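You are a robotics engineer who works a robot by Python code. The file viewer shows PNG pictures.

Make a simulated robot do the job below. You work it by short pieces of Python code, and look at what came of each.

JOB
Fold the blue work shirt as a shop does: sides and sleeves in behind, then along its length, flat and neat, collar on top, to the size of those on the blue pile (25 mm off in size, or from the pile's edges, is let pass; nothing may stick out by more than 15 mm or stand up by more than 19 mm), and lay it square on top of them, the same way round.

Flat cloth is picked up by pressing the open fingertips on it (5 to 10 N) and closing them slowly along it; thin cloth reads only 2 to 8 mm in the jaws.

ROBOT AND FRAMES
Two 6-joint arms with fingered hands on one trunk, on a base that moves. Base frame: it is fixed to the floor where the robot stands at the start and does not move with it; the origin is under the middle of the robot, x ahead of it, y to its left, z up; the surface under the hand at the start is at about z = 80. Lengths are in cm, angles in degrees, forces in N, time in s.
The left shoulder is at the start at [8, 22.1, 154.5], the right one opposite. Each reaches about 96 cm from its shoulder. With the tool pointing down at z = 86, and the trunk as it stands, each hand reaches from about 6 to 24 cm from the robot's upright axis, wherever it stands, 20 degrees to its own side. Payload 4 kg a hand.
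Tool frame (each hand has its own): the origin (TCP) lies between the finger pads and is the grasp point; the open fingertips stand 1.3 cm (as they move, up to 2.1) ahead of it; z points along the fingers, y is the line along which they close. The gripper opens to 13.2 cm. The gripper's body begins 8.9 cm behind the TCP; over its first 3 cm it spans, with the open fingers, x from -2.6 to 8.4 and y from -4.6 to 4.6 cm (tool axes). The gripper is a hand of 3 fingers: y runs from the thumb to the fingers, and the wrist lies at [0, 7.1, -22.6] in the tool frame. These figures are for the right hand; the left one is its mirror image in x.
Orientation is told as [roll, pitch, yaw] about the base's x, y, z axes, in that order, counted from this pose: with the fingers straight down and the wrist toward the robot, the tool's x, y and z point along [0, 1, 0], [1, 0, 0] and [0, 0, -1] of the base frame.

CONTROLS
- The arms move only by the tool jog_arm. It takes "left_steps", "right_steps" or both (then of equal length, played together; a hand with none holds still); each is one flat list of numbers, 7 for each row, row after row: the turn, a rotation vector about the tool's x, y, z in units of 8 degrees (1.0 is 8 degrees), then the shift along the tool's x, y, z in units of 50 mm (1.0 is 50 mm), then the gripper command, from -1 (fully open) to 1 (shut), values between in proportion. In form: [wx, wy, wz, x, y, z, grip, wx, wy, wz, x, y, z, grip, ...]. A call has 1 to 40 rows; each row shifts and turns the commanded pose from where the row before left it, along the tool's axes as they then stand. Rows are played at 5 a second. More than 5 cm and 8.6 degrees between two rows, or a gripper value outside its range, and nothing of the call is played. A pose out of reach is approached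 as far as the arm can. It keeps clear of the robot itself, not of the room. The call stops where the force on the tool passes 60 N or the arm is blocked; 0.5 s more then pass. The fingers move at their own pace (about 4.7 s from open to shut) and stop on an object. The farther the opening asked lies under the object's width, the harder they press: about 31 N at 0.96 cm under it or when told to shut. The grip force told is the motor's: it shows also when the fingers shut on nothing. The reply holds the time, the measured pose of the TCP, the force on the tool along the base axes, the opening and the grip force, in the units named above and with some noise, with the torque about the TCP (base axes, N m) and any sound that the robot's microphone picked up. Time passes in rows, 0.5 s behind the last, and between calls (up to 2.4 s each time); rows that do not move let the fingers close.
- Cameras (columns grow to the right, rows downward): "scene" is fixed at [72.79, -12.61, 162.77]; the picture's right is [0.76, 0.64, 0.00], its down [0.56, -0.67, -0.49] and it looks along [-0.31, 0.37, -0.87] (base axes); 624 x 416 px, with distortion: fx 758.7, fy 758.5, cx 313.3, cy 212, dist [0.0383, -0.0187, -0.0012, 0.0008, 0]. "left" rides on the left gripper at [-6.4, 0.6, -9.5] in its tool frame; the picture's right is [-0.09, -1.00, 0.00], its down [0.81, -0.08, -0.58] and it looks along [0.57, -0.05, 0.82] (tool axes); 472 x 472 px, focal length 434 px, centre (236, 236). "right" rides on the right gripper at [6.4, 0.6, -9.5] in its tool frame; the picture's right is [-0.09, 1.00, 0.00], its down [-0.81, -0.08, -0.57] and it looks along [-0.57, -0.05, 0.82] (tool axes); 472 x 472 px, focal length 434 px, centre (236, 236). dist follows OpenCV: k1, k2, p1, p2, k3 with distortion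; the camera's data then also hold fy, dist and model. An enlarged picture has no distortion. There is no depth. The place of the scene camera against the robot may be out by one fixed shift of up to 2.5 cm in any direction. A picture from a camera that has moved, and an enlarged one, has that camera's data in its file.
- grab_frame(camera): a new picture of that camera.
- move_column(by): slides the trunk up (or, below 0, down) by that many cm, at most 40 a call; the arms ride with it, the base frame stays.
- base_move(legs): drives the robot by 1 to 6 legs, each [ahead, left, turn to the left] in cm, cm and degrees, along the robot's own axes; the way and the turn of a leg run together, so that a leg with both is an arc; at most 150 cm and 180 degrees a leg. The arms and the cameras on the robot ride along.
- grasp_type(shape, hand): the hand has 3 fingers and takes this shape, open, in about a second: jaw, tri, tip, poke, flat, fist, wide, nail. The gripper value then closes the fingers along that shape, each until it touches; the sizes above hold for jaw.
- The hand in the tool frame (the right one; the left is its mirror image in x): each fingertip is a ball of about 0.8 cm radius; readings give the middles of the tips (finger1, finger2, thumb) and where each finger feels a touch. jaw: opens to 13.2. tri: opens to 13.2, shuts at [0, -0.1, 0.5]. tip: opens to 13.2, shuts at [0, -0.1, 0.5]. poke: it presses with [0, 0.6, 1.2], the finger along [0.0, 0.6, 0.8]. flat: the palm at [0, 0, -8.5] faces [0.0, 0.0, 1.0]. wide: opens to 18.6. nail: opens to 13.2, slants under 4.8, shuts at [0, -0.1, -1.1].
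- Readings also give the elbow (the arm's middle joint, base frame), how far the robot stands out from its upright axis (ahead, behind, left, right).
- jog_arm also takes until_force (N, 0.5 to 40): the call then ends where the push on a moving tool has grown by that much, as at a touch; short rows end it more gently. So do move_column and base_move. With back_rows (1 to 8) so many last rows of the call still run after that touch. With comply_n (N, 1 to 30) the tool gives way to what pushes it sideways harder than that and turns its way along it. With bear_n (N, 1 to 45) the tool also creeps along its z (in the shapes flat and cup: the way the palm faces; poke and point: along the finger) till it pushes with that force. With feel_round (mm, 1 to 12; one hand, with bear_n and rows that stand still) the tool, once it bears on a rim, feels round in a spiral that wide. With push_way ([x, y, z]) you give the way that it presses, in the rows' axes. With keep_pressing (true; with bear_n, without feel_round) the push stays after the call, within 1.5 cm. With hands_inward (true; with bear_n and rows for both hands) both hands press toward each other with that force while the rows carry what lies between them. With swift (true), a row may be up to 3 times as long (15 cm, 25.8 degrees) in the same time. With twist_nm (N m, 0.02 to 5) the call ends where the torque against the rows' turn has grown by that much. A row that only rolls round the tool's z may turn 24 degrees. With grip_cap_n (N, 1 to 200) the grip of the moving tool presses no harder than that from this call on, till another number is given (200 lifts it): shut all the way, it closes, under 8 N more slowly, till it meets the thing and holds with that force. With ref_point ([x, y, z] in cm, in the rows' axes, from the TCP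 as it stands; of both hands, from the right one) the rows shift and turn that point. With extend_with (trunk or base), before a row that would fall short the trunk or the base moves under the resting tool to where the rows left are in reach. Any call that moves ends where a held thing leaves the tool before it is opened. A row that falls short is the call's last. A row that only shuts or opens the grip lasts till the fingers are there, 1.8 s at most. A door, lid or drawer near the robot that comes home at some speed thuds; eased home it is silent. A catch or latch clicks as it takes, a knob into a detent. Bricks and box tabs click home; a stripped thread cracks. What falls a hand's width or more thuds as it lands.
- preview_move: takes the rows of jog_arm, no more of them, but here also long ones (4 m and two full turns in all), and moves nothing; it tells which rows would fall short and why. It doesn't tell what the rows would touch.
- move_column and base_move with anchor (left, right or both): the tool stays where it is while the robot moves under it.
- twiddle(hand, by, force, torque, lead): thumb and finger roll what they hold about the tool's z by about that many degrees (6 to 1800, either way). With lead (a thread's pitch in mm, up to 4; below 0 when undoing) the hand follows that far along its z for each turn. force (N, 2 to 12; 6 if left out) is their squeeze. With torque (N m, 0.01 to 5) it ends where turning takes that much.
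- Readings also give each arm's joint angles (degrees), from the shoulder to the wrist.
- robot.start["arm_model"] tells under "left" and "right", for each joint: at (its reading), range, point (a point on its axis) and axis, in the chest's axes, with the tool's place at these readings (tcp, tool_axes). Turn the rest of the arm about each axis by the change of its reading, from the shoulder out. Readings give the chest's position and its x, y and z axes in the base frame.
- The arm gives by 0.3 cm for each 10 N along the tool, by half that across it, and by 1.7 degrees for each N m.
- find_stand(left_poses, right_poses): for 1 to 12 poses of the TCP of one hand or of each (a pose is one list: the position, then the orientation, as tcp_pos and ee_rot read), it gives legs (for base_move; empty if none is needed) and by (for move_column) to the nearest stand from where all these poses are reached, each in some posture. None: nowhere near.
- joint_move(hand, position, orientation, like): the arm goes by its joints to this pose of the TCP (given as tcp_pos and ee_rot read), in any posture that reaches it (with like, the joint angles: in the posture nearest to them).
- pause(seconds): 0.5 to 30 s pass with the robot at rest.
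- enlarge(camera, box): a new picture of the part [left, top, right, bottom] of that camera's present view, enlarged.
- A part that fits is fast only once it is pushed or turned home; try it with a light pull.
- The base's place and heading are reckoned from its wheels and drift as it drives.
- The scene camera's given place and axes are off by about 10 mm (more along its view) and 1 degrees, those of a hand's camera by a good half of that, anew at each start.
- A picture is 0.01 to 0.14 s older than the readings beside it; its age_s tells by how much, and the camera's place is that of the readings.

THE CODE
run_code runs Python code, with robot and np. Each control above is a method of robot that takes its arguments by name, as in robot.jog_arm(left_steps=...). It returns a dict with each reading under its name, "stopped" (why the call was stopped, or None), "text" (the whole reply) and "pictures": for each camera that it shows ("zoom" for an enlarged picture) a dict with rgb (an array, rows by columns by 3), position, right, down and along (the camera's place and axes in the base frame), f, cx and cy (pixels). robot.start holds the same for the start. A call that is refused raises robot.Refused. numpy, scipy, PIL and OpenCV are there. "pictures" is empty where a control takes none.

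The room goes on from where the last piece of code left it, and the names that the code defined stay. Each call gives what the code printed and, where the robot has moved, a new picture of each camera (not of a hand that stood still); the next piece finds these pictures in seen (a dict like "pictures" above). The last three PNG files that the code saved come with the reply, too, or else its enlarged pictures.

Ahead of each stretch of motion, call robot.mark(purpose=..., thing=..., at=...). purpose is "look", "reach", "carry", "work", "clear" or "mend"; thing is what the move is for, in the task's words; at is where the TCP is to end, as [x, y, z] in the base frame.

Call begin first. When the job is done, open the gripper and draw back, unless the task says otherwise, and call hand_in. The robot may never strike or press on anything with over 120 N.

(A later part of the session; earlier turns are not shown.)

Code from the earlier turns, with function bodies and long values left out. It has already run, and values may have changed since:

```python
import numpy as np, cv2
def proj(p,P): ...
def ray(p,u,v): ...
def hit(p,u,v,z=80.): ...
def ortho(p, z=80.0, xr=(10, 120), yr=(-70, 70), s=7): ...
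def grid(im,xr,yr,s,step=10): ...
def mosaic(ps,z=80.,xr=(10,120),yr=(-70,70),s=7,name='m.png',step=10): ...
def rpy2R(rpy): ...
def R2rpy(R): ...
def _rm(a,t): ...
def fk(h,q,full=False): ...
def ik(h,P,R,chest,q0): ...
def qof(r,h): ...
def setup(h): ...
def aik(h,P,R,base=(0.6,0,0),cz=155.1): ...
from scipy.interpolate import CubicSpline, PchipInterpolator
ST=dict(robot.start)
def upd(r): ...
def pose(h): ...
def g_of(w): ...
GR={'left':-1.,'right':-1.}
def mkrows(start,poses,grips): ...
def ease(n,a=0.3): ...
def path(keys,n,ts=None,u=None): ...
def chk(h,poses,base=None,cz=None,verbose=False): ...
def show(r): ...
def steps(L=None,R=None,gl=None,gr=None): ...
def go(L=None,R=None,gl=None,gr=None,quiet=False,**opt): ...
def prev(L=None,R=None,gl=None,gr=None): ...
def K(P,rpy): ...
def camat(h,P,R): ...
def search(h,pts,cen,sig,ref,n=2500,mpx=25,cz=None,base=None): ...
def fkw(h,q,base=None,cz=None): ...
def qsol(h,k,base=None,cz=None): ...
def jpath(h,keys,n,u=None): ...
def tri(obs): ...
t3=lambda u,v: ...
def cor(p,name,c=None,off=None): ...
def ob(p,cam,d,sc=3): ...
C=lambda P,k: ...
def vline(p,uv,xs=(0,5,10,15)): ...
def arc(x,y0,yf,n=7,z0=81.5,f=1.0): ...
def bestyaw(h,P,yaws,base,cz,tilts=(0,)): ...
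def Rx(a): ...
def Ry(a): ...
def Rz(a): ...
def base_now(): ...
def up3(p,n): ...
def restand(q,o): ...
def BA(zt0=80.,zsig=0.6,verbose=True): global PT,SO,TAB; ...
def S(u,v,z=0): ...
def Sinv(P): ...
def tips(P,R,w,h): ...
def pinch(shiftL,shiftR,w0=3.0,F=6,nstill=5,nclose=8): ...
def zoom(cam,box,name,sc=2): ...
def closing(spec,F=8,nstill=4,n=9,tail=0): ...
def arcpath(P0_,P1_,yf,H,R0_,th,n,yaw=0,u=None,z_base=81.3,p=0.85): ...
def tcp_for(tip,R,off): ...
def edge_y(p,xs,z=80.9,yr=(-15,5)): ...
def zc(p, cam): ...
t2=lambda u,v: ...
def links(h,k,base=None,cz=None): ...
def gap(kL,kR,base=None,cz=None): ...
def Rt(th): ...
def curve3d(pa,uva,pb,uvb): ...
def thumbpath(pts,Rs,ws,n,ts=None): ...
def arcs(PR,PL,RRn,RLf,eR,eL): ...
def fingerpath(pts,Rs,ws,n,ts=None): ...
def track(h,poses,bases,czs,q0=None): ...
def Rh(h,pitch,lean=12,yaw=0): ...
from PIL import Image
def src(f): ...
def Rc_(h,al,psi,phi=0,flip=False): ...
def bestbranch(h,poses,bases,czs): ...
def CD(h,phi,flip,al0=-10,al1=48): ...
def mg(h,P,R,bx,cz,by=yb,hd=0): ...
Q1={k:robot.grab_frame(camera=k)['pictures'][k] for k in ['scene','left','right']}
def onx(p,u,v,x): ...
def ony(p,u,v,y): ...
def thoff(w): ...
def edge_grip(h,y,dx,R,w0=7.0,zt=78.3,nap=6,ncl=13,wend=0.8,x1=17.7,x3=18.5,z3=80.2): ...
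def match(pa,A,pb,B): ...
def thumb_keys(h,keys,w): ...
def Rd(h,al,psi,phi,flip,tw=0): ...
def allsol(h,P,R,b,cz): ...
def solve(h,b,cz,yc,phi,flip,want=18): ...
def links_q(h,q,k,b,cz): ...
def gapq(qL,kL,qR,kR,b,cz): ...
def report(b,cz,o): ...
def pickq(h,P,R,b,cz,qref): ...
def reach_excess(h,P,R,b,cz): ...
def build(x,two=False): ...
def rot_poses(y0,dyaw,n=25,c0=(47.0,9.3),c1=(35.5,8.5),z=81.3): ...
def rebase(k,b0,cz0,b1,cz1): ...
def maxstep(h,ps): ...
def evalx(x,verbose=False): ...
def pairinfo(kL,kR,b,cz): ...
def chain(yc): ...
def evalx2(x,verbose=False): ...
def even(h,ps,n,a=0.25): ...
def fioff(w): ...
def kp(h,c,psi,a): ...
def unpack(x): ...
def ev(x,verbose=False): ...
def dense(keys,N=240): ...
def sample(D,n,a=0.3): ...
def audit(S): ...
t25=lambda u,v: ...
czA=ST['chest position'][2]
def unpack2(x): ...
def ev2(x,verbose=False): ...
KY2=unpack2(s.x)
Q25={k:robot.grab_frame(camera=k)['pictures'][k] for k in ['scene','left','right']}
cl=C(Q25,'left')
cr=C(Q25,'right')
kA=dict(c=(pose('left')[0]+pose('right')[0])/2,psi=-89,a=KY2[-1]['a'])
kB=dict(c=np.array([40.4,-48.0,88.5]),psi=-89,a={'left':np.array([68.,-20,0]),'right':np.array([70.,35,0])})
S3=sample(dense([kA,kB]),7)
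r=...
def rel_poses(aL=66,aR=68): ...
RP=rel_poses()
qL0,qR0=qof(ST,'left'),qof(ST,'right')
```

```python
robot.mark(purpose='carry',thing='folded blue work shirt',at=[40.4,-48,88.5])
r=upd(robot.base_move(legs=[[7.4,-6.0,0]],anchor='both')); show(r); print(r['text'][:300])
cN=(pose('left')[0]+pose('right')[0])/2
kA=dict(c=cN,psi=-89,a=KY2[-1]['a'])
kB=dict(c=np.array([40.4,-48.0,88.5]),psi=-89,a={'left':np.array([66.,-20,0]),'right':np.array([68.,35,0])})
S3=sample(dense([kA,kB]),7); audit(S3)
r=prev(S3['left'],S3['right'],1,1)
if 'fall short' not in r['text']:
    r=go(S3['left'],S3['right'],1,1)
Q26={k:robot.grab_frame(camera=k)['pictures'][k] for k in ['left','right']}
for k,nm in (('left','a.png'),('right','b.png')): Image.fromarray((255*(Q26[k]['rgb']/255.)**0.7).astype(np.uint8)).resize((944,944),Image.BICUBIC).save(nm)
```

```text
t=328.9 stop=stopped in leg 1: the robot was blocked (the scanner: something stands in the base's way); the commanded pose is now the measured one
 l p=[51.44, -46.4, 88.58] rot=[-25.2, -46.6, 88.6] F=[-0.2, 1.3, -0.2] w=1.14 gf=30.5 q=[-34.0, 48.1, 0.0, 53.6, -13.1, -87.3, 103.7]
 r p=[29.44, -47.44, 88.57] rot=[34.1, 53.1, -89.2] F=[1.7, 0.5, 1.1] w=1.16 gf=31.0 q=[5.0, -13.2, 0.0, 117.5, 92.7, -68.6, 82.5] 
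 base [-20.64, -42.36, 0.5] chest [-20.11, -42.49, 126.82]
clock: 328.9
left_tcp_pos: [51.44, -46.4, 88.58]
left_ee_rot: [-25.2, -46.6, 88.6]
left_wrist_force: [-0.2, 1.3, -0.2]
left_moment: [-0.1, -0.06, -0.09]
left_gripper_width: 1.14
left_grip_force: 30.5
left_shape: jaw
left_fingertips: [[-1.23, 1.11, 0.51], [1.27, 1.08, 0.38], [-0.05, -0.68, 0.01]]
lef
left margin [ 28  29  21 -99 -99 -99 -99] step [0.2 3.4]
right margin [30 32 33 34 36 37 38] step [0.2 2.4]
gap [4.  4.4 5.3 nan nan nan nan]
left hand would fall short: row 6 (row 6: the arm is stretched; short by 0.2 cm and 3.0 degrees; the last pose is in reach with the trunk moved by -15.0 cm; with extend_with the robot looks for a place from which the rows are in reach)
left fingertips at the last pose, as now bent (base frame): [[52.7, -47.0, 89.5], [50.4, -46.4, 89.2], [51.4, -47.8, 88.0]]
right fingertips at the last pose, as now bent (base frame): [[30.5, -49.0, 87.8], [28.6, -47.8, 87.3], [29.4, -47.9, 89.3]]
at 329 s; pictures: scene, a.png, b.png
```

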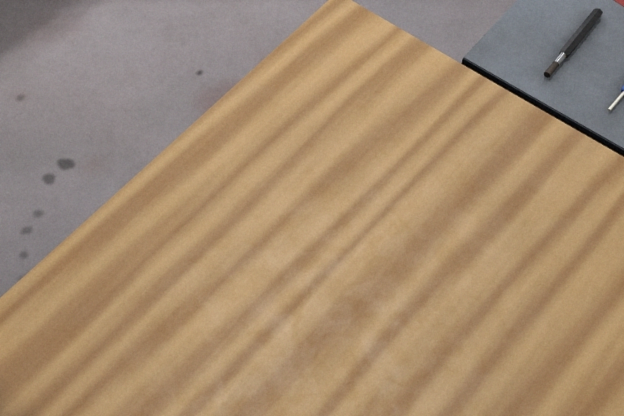

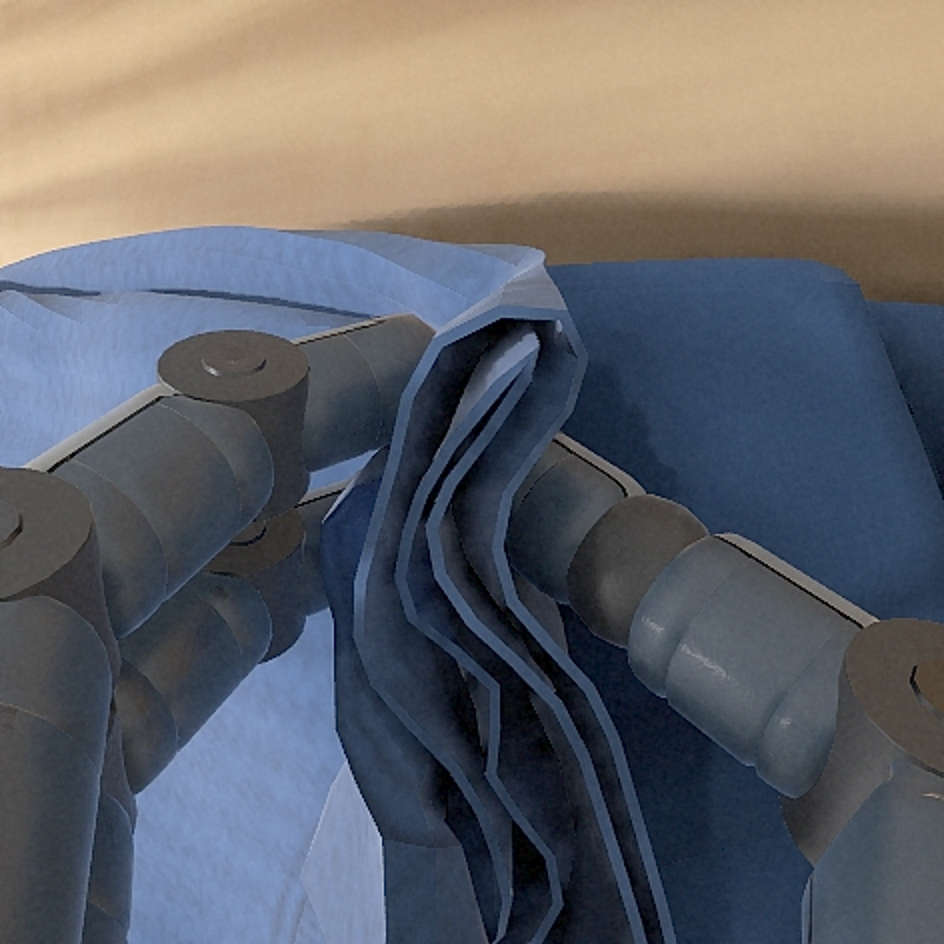

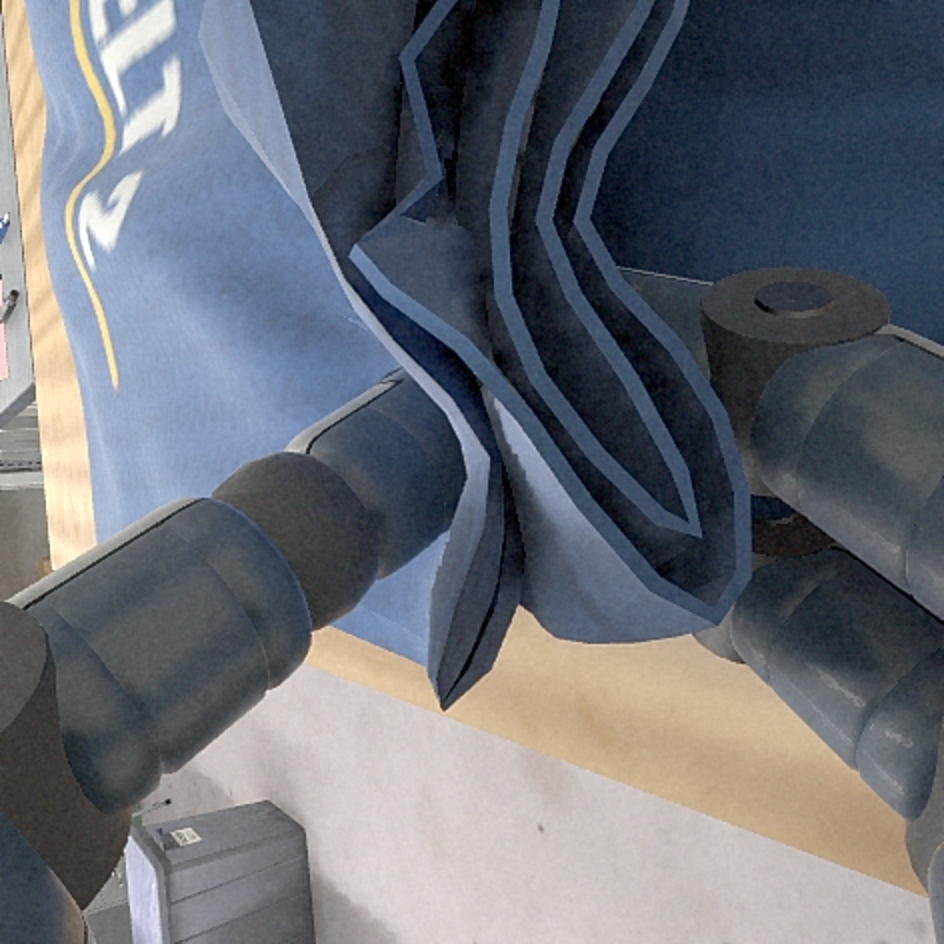

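```python
bA=base_now(); czA=ST['chest position'][2]; qL0,qR0=qof(ST,'left'),qof(ST,'right')
LOW2={'left':thoff,'right':fioff}
print('lower tips',{h:np.round(pose(h)[0]+pose(h)[1]@LOW2[h](1.15),1) for h in LOW2})
for cz in (czA,115):
 for al in (47,55,62):
  for ph in (-25,-35,-45):
    R_=Rd('left',al,-89,ph,True); o=[]
    for T,w in (((51.4,-48.1,87.3),1.15),((51.4,-48.1,87.0),4.5),((50.6,-52,86.8),4.5),((50,-55,86.8),4.5)):
        P_=np.array(T)-R_@thoff(w); o.append(round(reach_excess('left',P_,R_,bA,cz),1))
    q,m=pickq('left',P_,R_,bA,cz,qL0); print(round(cz),al,ph,o,None if q is None else np.round(q),round(m))
```

```text
lower tips {'left': array([ 51.6, -47.1,  87.3]), 'right': array([ 29.7, -47.9,  87.3])}
127 47 -25 [np.float64(68.8), np.float64(67.9), np.float64(69.4), np.float64(70.8)] [-39.  59.  34. -15. -81. 113.] 22
127 47 -35 [np.float64(65.7), np.float64(64.7), np.float64(66.3), np.float64(67.7)] [-40.  48.  53. -18. -82. 106.] 33
127 47 -45 [np.float64(62.8), np.float64(61.8), np.float64(63.5), np.float64(64.8)] [-41.  40.  64. -19. -78.  99.] 37
127 55 -25 [np.float64(70.8), np.float64(69.9), np.float64(71.6), np.float64(73.0)] None -60
127 55 -35 [np.float64(67.5), np.float64(66.6), np.float64(68.3), np.float64(69.8)] [-42.  53.  41. -24. -81. 107.] 29
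127 55 -45 [np.float64(64.5), np.float64(63.6), np.float64(65.3), np.float64(66.7)] [-43.  44.  57. -25. -79.  99.] 36
127 62 -25 [np.float64(72.6), np.float64(71.7), np.float64(73.5), np.float64(74.9)] None -60
127 62 -35 [np.float64(69.2), np.float64(68.3), np.float64(70.2), np.float64(71.6)] [-43.  60.  25. -30. -78. 110.] 13
127 62 -45 [np.float64(66.1), np.float64(65.1), np.float64(66.9), np.float64(68.4)] [-44.  47.  49. -31. -80.  99.] 35
115 47 -25 [np.float64(66.6), np.float64(65.8), np.float64(67.4), np.float64(68.8)] [-39.  62.  47. -15. -97. 109.] 18
115 47 -35 [np.float64(63.1), np.float64(62.3), np.float64(63.9), np.float64(65.3)] [-40.  54.  62. -18. -96. 101.] 19
115 47 -45 [np.float64(59.8), np.float64(58.9), np.float64(60.6), np.float64(62.0)] [-41.  46.  74. -19. -93.  94.] 22
115 55 -25 [np.float64(68.4), np.float64(67.6), np.float64(69.4), np.float64(70.8)] [-41.  68.  34. -21. -95. 110.] 20
115 55 -35 [np.float64(64.8), np.float64(64.0), np.float64(65.8), np.float64(67.3)] [-42.  57.  54. -24. -96. 100.] 19
115 55 -45 [np.float64(61.4), np.float64(60.6), np.float64(62.4), np.float64(63.8)] [-43.  49.  68. -25. -94.  92.] 21
115 62 -25 [np.float64(69.9), np.float64(69.3), np.float64(71.1), np.float64(72.6)] None -60
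115 62 -35 [np.float64(66.3), np.float64(65.6), np.float64(67.5), np.float64(69.0)] [-43.  60.  46. -29. -96. 100.] 19
115 62 -45 [np.float64(62.8), np.float64(62.0), np.float64(63.9), np.float64(65.5)] [-44.  51.  62. -30. -94.  91.] 21
at 329 s; pictures: none, as the robot has not moved
```

```python
A0={'left':KY2[-1]['a']['left'],'right':KY2[-1]['a']['right']}
PLAN={'left':dict(T=[(51.5,-48.3,86.9),(51.5,-48.5,86.7),(51.0,-53,86.6),(50.3,-58.5,86.8)],a=[(52,-27,0),(52,-36,0),(51,-40,0),(47,-42,0)]),
      'right':dict(T=[(29.7,-49.0,87.1),(29.7,-49.2,87.0),(29.6,-53.7,86.9),(29.4,-59,86.9)],a=[(64,35,0),(63,35,0),(58,35,0),(52,35,0)])}
ts=[0,5,12,18,24]; ws=[1.15,1.15,4.0,4.0,4.5]; S4={};G4={}
for h in PLAN:
    P0_,R0_=pose(h); T0=P0_+R0_@LOW2[h](1.15); t=np.arange(1,25)
    T=PchipInterpolator(ts,np.array([T0]+PLAN[h]['T']))(t); a=PchipInterpolator(ts,np.array([A0[h]]+PLAN[h]['a'],float))(t); w=np.interp(t,ts,ws); wl=np.interp(t-0.5,ts,ws)
    S4[h]=[]; G4[h]=[1.0 if ti<=5 else g_of(wi) for ti,wi in zip(t,w)]
    for Ti,ai,wi in zip(T,a,wl):
        R_=Rd(h,ai[0],-89,ai[1],h=='left',ai[2]); S4[h].append((Ti-R_@LOW2[h](wi),R_))
audit(S4)
r=prev(S4['left'],S4['right'],G4['left'],G4['right'])
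if 'fall short' not in r['text']:
    robot.mark(purpose='clear',thing='folded blue work shirt',at=[40,-57.5,89.3])
    r=go(S4['left'],S4['right'],G4['left'],G4['right'])
    Q27={k:robot.grab_frame(camera=k)['pictures'][k] for k in ['left','right']}
    for k,nm in (('left','a.png'),('right','b.png')): Image.fromarray((255*(Q27[k]['rgb']/255.)**0.7).astype(np.uint8)).resize((944,944),Image.BICUBIC).save(nm)
```

```text
left margin [29 30 30 30 30 31 31 31 30 30 31 31 31 32 32 33 34 35 35 36 37 38 38 39] step [1.  1.7]
right margin [31 33 34 35 36 36 35 35 34 34 34 33 33 33 32 32 32 32 31 31 31 31 30 30] step [0.9 3.3]
gap [4.3 4.8 5.2 5.4 5.4 5.  4.5 4.  3.5 3.1 2.8 2.5 2.2 2.1 2.  2.  2.  2.
 2.  2.  2.1 2.2 2.2 2.1]
every row is in reach
left fingertips at the last pose, as now bent (base frame): [[51.2, -56.1, 90.5], [49.3, -55.0, 89.4], [50.0, -57.0, 88.9]]
right fingertips at the last pose, as now bent (base frame): [[30.2, -58.2, 89.1], [28.3, -57.1, 88.2], [29.1, -56.6, 90.2]]
t=332.5 stop=stopped in row 16 (right hand): the arm was blocked (hand on something outside); the commanded pose is now the measured one
 l p=[51.09, -47.33, 89.2] rot=[-37.3, -51.7, 90.7] F=[-0.8, 1.0, -0.1] w=3.96 gf=0.1 q=[-37.5, 42.8, 0.0, 60.2, -20.7, -83.6, 99.1]
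 r p=[29.03, -48.0, 89.79] rot=[33.4, 61.7, -89.4] F=[4.3, -0.8, 8.3] w=4.2 gf=0.0 q=[8.8, -13.6, 0.0, 114.9, 102.7, -70.8, 81.1] 
 base [-20.39, -42.53, 0.2] chest [-20.13, -41.63, 126.81]
at 333 s; hardest press of base, trunk or arm so far: 78 N; pictures: scene, right, left, a.png, b.png
```

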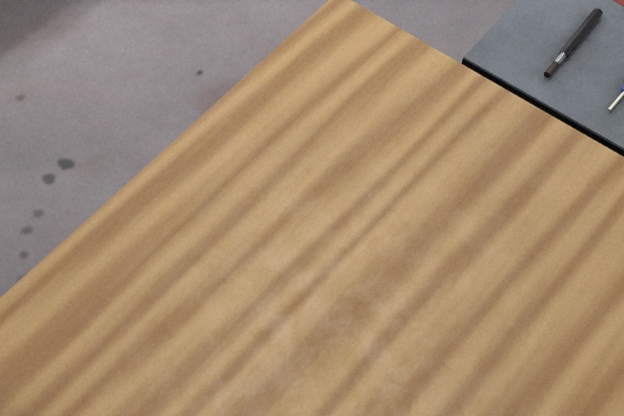

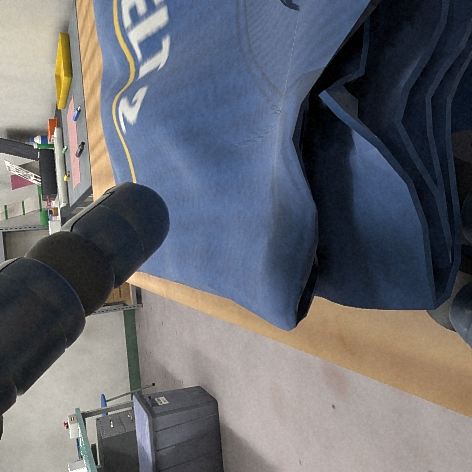

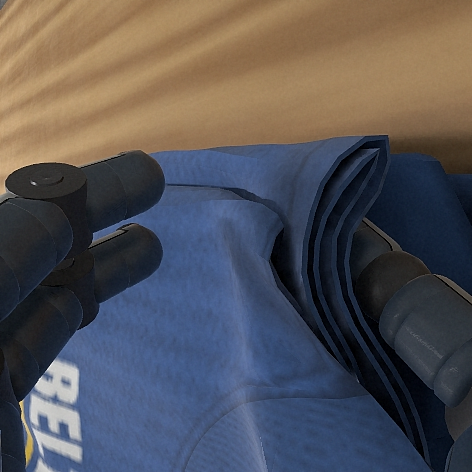

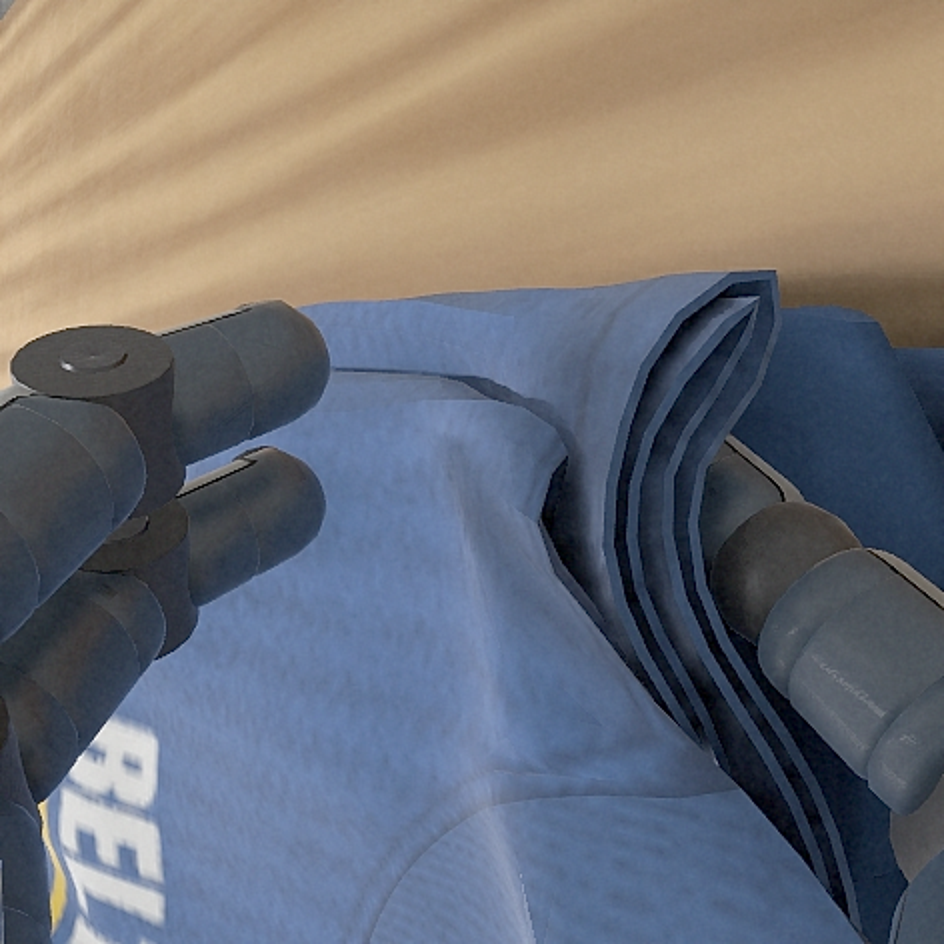

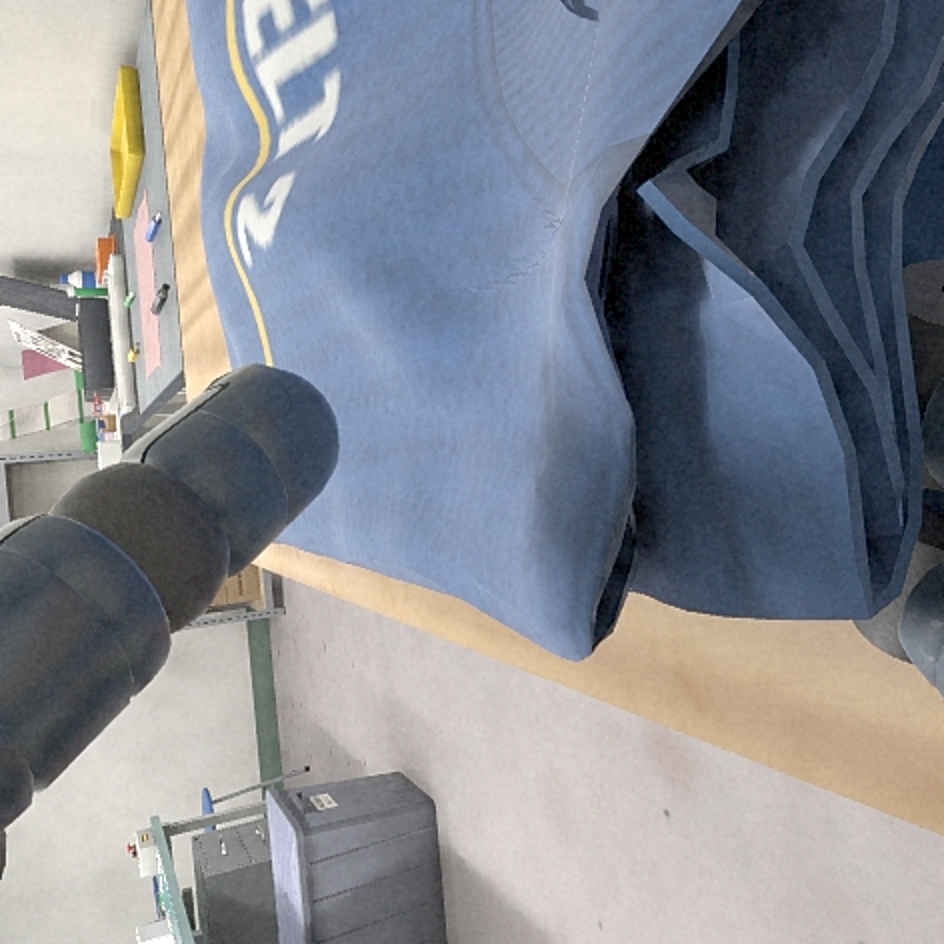

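```python
print(r['text'])
bA=base_now(); czA=ST['chest position'][2]
for h in('left','right'):
    print(h,np.round(links_q(h,qof(ST,h),pose(h),bA,czA)[1:],1),[np.round(pose(h)[0]+pose(h)[1]@np.array(t_),1) for t_ in ST[h+'_fingertips']])
cl1=C(Q1,'left'); print('skirting foot',np.round(hit(cl1,386,406,0),1),np.round(hit(cl1,367,470,0),1),'skirting top on that plane',np.round(ony(cl1,411,409,-72.5),1),np.round(ony(cl1,394,470,-73),1))
```

```text
clock: 332.5
left_tcp_pos: [51.09, -47.33, 89.2]
left_ee_rot: [-37.3, -51.7, 90.7]
left_wrist_force: [-0.8, 1.0, -0.1]
left_moment: [-0.1, -0.09, -0.15]
left_gripper_width: 3.96
left_grip_force: 0.1
left_shape: jaw
left_fingertips: [[-1.26, 2.84, 0.5], [1.11, 2.85, 0.51], [-0.04, -2.91, 0.44]]
left_joint angles: [-37.5, 42.8, 0.0, 60.2, -20.7, -83.6, 99.1]
left_elbow: [10.0, -37.1, 101.9]
right_tcp_pos: [29.03, -48.0, 89.79]
right_ee_rot: [33.4, 61.7, -89.4]
right_wrist_force: [4.3, -0.8, 8.3]
right_moment: [-0.01, -0.11, 0.31]
right_gripper_width: 4.2
right_grip_force: 0.0
right_shape: jaw
right_fingertips: [[1.18, 2.74, 0.49], [-1.17, 3.15, 0.64], [0.06, -2.9, 0.39]]
right_touch: [-, [-1.41, 5.23, -0.87], -]
right_joint angles: [8.8, -13.6, 0.0, 114.9, 102.7, -70.8, 81.1]
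right_elbow: [-17.3, -63.5, 89.5]
left joints allow a turn about the tool's z of: [50.0, -10.0]
right joints allow a turn about the tool's z of: [60.0, -100.0]
the right wrist leant on something, up to 82 N
trunk travel left (down, up): [-52.1, 31.9]
robot x, y, heading: [-20.39, -42.53, 0.2]
stands out: [74.0, 29.0, 33.0, 32.0]
chest position: [-20.13, -41.63, 126.81]
chest axes: [[1.0, 0.008, -0.0021], [-0.008, 1.0, -0.0053], [0.002, 0.0053, 1.0]]
hardest press of base, trunk or arm so far: 78 N
stops so far: 2
stopped in row 16 (right hand): the arm was blocked (hand on something outside); the commanded pose is now the measured one
left [[  9.8 -36.5 101.5]
 [ 37.  -57.1 105.5]] [array([ 52.4, -45.8,  91.7]), array([ 50.5, -44.7,  90.8]), array([ 51.4, -48.9,  86.7])]
right [[-17.5 -62.9  88.9]
 [ 16.4 -67.9  92.1]] [array([ 30.3, -49.5,  87.5]), array([ 28.4, -48.5,  86.5]), array([ 29.3, -46.4,  92.2])]
skirting foot [-28.6 -72.    0. ] [-54.2 -72.8  -0. ] skirting top on that plane [-21.3 -72.5  11.8] [-42.4 -73.   13. ]
at 333 s; hardest press of base, trunk or arm so far: 78 N; pictures: none, as the robot has not moved
```

```python
def tipplan(h,Ts,As,ws,ts,a0,n=None):
    P0_,R0_=pose(h); w0=ST[h+'_gripper_width']; T0=P0_+R0_@LOW2[h](w0); t=np.arange(1,ts[-1]+1)
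    T=PchipInterpolator(ts,np.array([T0]+list(Ts),float))(t); a=PchipInterpolator(ts,np.array([a0]+list(As),float))(t); w=np.interp(t,ts,[w0]+list(ws))
    ps=[]
    for Ti,ai,wi in zip(T,a,w):
        R_=Rd(h,ai[0],-89,ai[1],h=='left',ai[2]); ps.append((Ti-R_@LOW2[h](wi),R_))
    return ps,[g_of(x) for x in w]
def walls(S):
    b=base_now(); cz=ST['chest position'][2]
    for h in S:
        Q=track(h,S[h],[b]*len(S[h]),[cz]*len(S[h]),q0=qof(ST,h))[0]
        E=np.array([links_q(h,q,k,b,cz)[1:] for q,k in zip(Q,S[h])]); print(h,'wrist y',np.round(E[:,1,1],1)[::2],'elbow y',np.round(E[:,0,1],1)[::2])
TR=pose('right')[0]+pose('right')[1]@fioff(4.2); print(TR)
pr_,gr=tipplan('right',[TR+[0,0.2,0.5],TR+[0,0.2,0.5]],[(50,42,0),(50,42,0)],[4.0,4.0],[0,5,16],(61.7,33.4,0))
pl_,gl=tipplan('left',[(51.1,-52.3,86.6),(50.7,-56,86.7),(50,-57.5,90.5)],[(47,-41,0),(42,-44,0),(34,-44,0)],[4.0,4.0,5.5],[0,6,11,16],(51.7,-37.3,0))
S5={'left':pl_,'right':pr_}; audit(S5); walls(S5)
r=prev(pl_,pr_,gl,gr)
if 'fall short' not in r['text']:
    robot.mark(purpose='mend',thing='right wrist at the side wall; folded blue work shirt',at=[29,-47.5,89.8])
    r=go(pl_,pr_,gl,gr); print([l for l in r['text'].split('\n') if 'leant' in l or 'stands' in l or 'hardest' in l or 'touch' in l])
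    Q28={k:robot.grab_frame(camera=k)['pictures'][k] for k in ['left','right']}
```

```text
[ 29.31565957 -48.99348257  87.05897089]
left margin [32 33 34 34 35 36 37 38 39 40 40 40 40 39 38 36] step [1.1 1.9]
right margin [30 27 26 24 24 24 24 24 24 24 24 24 24 24 24 24] step [0.2 3.9]
gap [ 1.3  0.6 -0.1 -0.6 -0.9 -1.1 -1.2 -1.5 -1.7 -1.8 -1.9 -1.7 -1.3 -0.9
 -0.3  0.4]
left wrist y [-57.4 -57.7 -58.1 -58.7 -59.4 -59.8 -59.5 -58.6] elbow y [-36.8 -36.9 -37.  -37.3 -37.6 -37.8 -37.6 -37.3]
right wrist y [-67.3 -65.7 -65.  -65.  -65.  -65.  -65.  -65. ] elbow y [-63.  -63.2 -63.3 -63.3 -63.3 -63.3 -63.3 -63.3]
left hand would fall short: row 7, 8, 9, 10, 11 (row 7: the arm would meet the other arm; short by 0.5 cm and 1.0 degrees; another posture of the arm reaches the last pose; with extend_with the robot looks for a place from which the rows are in reach)
left fingertips at the last pose, as now bent (base frame): [[50.8, -52.8, 94.8], [49.1, -51.9, 93.4], [50.0, -57.1, 90.9]]
right fingertips at the last pose, as now bent (base frame): [[30.2, -49.6, 88.0], [28.5, -48.6, 86.6], [29.2, -45.4, 91.9]]
at 333 s; hardest press of base, trunk or arm so far: 78 N; pictures: scene
```

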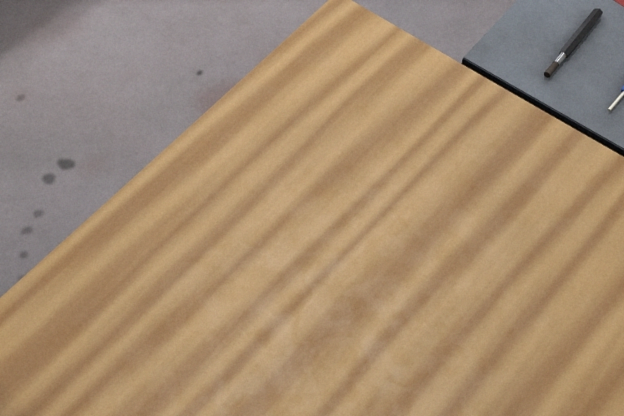

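```python
pr_,gr=tipplan('right',[TR+[0,0.2,0.7],TR+[0,0.2,0.7]],[(59,50,0),(59,50,0)],[4.0,4.0],[0,5,16],(61.7,33.4,0))
pl_,gl=tipplan('left',[(51.2,-52.3,86.6),(51.0,-56,86.7),(51,-57.5,90.5)],[(48,-36,0),(42,-36,0),(34,-36,0)],[4.0,4.0,5.5],[0,6,11,16],(51.7,-37.3,0))
S5={'left':pl_,'right':pr_}; audit(S5); walls(S5)
r=prev(pl_,pr_,gl,gr)
if 'fall short' not in r['text']:
    robot.mark(purpose='mend',thing='right wrist at the side wall; folded blue work shirt',at=[29,-47.5,90])
    r=go(pl_,pr_,gl,gr); print([l for l in r['text'].split('\n') if 'leant' in l or 'stands' in l or 'hardest' in l or 'touch' in l])
    Q28={k:robot.grab_frame(camera=k)['pictures'][k] for k in ['left','right']}
```

```text
left margin [32 32 33 33 34 34 35 36 37 37 38 38 37 36 35 34] step [1.1 1.8]
right margin [30 29 27 27 27 27 27 27 27 27 27 27 27 27 27 27] step [0.2 4.5]
gap [1.7 1.5 1.4 1.4 1.5 1.5 1.6 1.6 1.7 1.8 1.9 2.  2.4 2.9 3.4 3.9]
left wrist y [-57.7 -58.5 -59.2 -60.  -60.8 -61.2 -60.7 -59.8] elbow y [-37.  -37.6 -38.1 -38.6 -39.1 -39.3 -39.  -38.6]
right wrist y [-67.1 -65.1 -64.  -64.  -64.  -64.  -64.  -64. ] elbow y [-62.9 -63.2 -63.5 -63.5 -63.5 -63.5 -63.5 -63.5]
every row is in reach
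left fingertips at the last pose, as now bent (base frame): [[52.0, -52.7, 94.7], [50.0, -52.0, 93.5], [51.0, -57.1, 91.0]]
right fingertips at the last pose, as now bent (base frame): [[30.1, -49.8, 88.2], [28.6, -48.4, 86.9], [29.2, -46.1, 92.6]]
t=336.5 stop=None
 l p=[50.75, -54.87, 92.88] rot=[-36.3, -34.4, 91.4] F=[-1.0, 1.1, -1.1] w=5.48 gf=0.2 q=[-38.8, 47.1, 0.0, 62.6, -8.7, -81.6, 106.4]
 r p=[28.91, -48.06, 90.3] rot=[49.6, 59.1, -89.3] F=[0.4, 0.4, -0.2] w=3.92 gf=0.1 q=[0.6, -21.8, 0.0, 120.3, 105.3, -52.5, 63.1] 
 base [-20.39, -42.54, 0.2] chest [-20.15, -42.42, 126.8]
['right_touch: [-, [-1.47, 5.05, -0.77], -]', 'the right wrist leant on something, up to 58 N', 'stands out: [74.0, 29.0, 32.0, 30.0]', 'hardest press of base, trunk or arm so far: 78 N']
at 337 s; hardest press of base, trunk or arm so far: 78 N; pictures: scene, right, left
```

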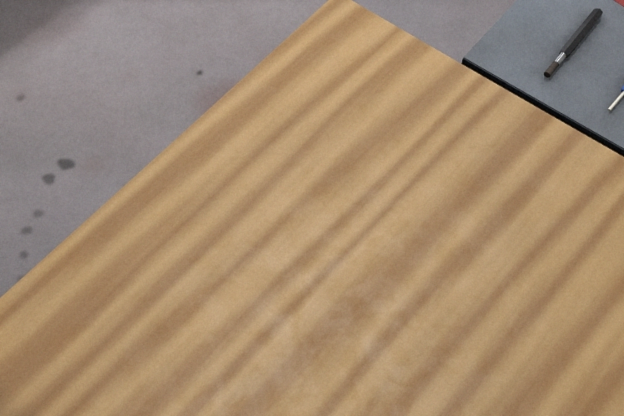

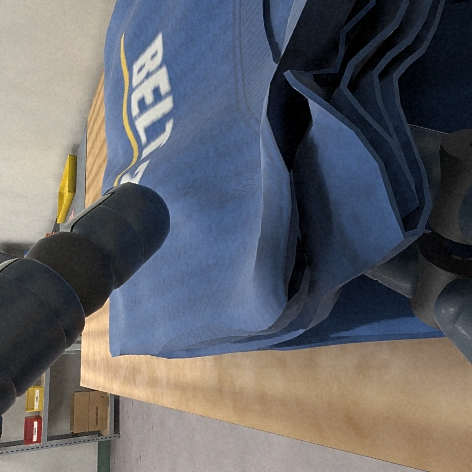

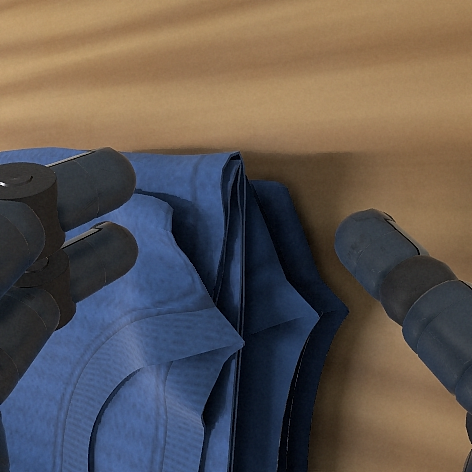

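```python
TR=pose('right')[0]+pose('right')[1]@fioff(3.92); print(TR)
pr_,gr=tipplan('right',[TR+[-3.2,-0.7,0.2],TR+[-6.5,-1.2,0.3],TR+[-7.5,-1.0,7.5]],[(59,52,0),(59,53,0),(55,53,0)],[4.0,4.0,6.5],[0,5,10,18],(59.1,49.6,0))
kL=(np.array([40.,-51,106]),Rd('left',12,-89,-33,True)); pl_=path([pose('left'),(np.array([48.,-54,100]),Rd('left',24,-89,-35,True)),kL],18); gl=np.linspace(GR['left'],-1,18)
S6={'left':pl_,'right':pr_}; audit(S6); walls(S6)
r=prev(pl_,pr_,gl,gr)
if 'fall short' not in r['text']:
    robot.mark(purpose='clear',thing='folded blue work shirt',at=[21.5,-48,98])
    r=go(pl_,pr_,gl,gr); print([l for l in r['text'].split('\n') if 'leant' in l or 'stands' in l or 'hardest' in l or 'touch' in l])
    Q29={k:robot.grab_frame(camera=k)['pictures'][k] for k in ['left','right']}
    mosaic([C(Q29,'left')],87.5,(18,62),(-62,-10),18,'m.png',5)
```

```text
[ 29.3044539  -49.1777296   87.79346724]
left margin [33 32 30 29 27 25 24 22 21 19 18 16 15 13 12 10 10  9] step [1.2 1.6]
right margin [26 25 24 24 23 22 21 21 20 20 19 18 16 14 12  9  7  4] step [1.5 0.8]
gap [3.9 4.2 4.7 5.3 5.8 6.3 6.6 6.8 7.  7.2 7.1 6.8 6.3 5.8 5.3 4.8 4.1 3.1]
left wrist y [-59.4 -58.5 -57.3 -55.9 -54.5 -53.1 -51.5 -49.9 -48.6] elbow y [-38.9 -38.6 -38.2 -37.8 -37.4 -37.  -36.5 -36.  -35.6]
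right wrist y [-64.6 -64.6 -64.6 -64.7 -64.8 -64.7 -64.5 -64.2 -63.8] elbow y [-64.4 -64.4 -64.4 -64.3 -64.1 -64.2 -64.4 -64.7 -65.2]
every row is in reach
left fingertips at the last pose, as now bent (base frame): [[41.3, -47.6, 107.0], [39.3, -47.3, 105.7], [40.3, -54.4, 105.0]]
right fingertips at the last pose, as now bent (base frame): [[22.6, -49.9, 96.8], [21.1, -48.4, 95.7], [21.6, -46.0, 101.0]]
t=341.4 stop=None
 l p=[40.05, -50.94, 106.01] rot=[-32.9, -11.9, 91.1] F=[-1.3, 0.6, -0.4] w=13.14 gf=0.1 q=[-35.3, 38.8, 0.0, 106.9, 9.4, -105.9, 116.7]
 r p=[21.3, -47.94, 98.78] rot=[53.1, 55.3, -89.0] F=[0.0, 0.2, -2.3] w=6.4 gf=0.0 q=[-3.1, -34.4, 0.0, 142.5, 94.3, -45.9, 72.1] 
 base [-20.39, -42.54, 0.2] chest [-20.2, -42.39, 126.8]
['stands out: [63.0, 29.0, 32.0, 30.0]', 'hardest press of base, trunk or arm so far: 78 N']
at 341 s; hardest press of base, trunk or arm so far: 78 N; pictures: scene, right, left, m.png
```

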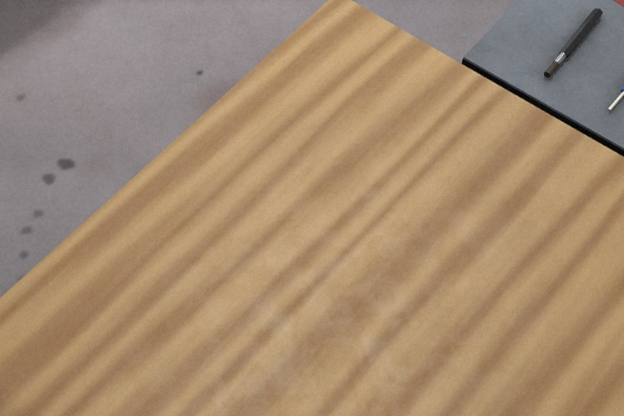

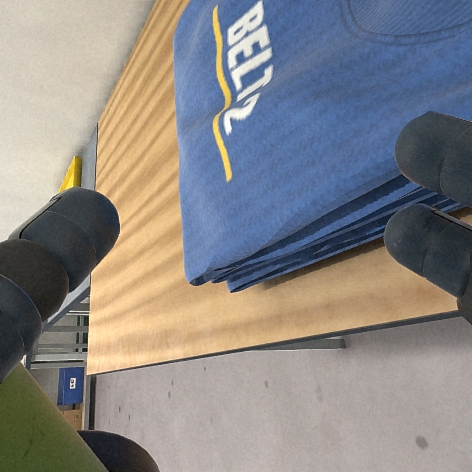

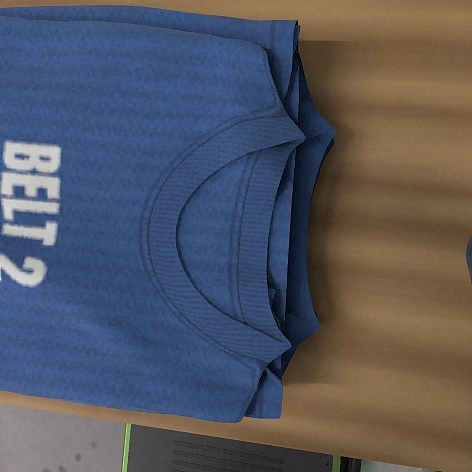

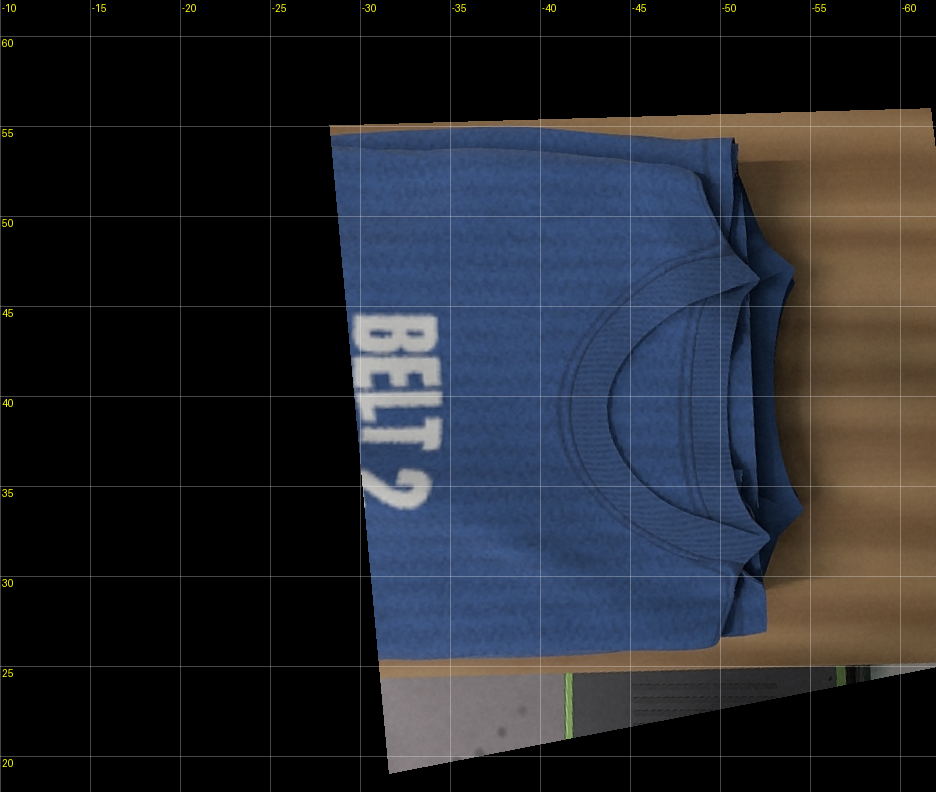

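```python
robot.mark(purpose='clear',thing='folded blue work shirt on the pile',at=[35,-36,119])
r=upd(robot.base_move(legs=[[0,5,0],[12,7,0]])); show(r)
Q30={k:robot.grab_frame(camera=k)['pictures'][k] for k in ['left','right']}
if not r['stopped']:
    r=upd(robot.move_column(by=20)); show(r)
    Q31={k:robot.grab_frame(camera=k)['pictures'][k] for k in ['left','right']}
    mosaic([C(Q31,'left')],87.5,(18,62),(-62,-10),18,'m.png',5)
    Image.fromarray((255*(Q30['left']['rgb']/255.)**0.7).astype(np.uint8)).resize((944,944),Image.BICUBIC).save('a.png')
    Image.fromarray((255*(Q30['right']['rgb']/255.)**0.7).astype(np.uint8)).resize((944,944),Image.BICUBIC).save('b.png')
```

```text
t=344.0 stop=None
 l p=[51.92, -38.71, 106.06] rot=[-32.9, -11.9, 91.3] F=[-1.5, 0.6, -0.2] w=13.14 gf=0.0 q=[-35.3, 38.8, 0.0, 106.9, 9.4, -105.9, 116.7]
 r p=[33.16, -35.68, 98.81] rot=[53.2, 55.3, -88.7] F=[-0.3, 0.8, -2.0] w=6.4 gf=0.1 q=[-3.4, -34.5, 0.0, 142.5, 94.2, -45.7, 72.0] 
 base [-8.35, -29.95, 1.0] chest [-8.34, -30.37, 126.8]
t=346.9 stop=None
 l p=[52.01, -38.66, 125.89] rot=[-32.9, -11.9, 91.4] F=[-1.8, 0.1, -0.8] w=13.14 gf=0.1 q=[-35.3, 38.7, 0.0, 106.9, 9.4, -105.8, 116.6]
 r p=[33.21, -35.66, 118.64] rot=[53.1, 55.3, -88.8] F=[0.1, 0.4, -1.6] w=6.4 gf=0.2 q=[-3.4, -34.5, 0.0, 142.4, 94.3, -45.6, 71.9] 
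 base [-8.35, -29.95, 1.0] chest [-8.28, -30.34, 146.75]
at 347 s; hardest press of base, trunk or arm so far: 78 N; pictures: scene, right, left, m.png, a.png, b.png
```

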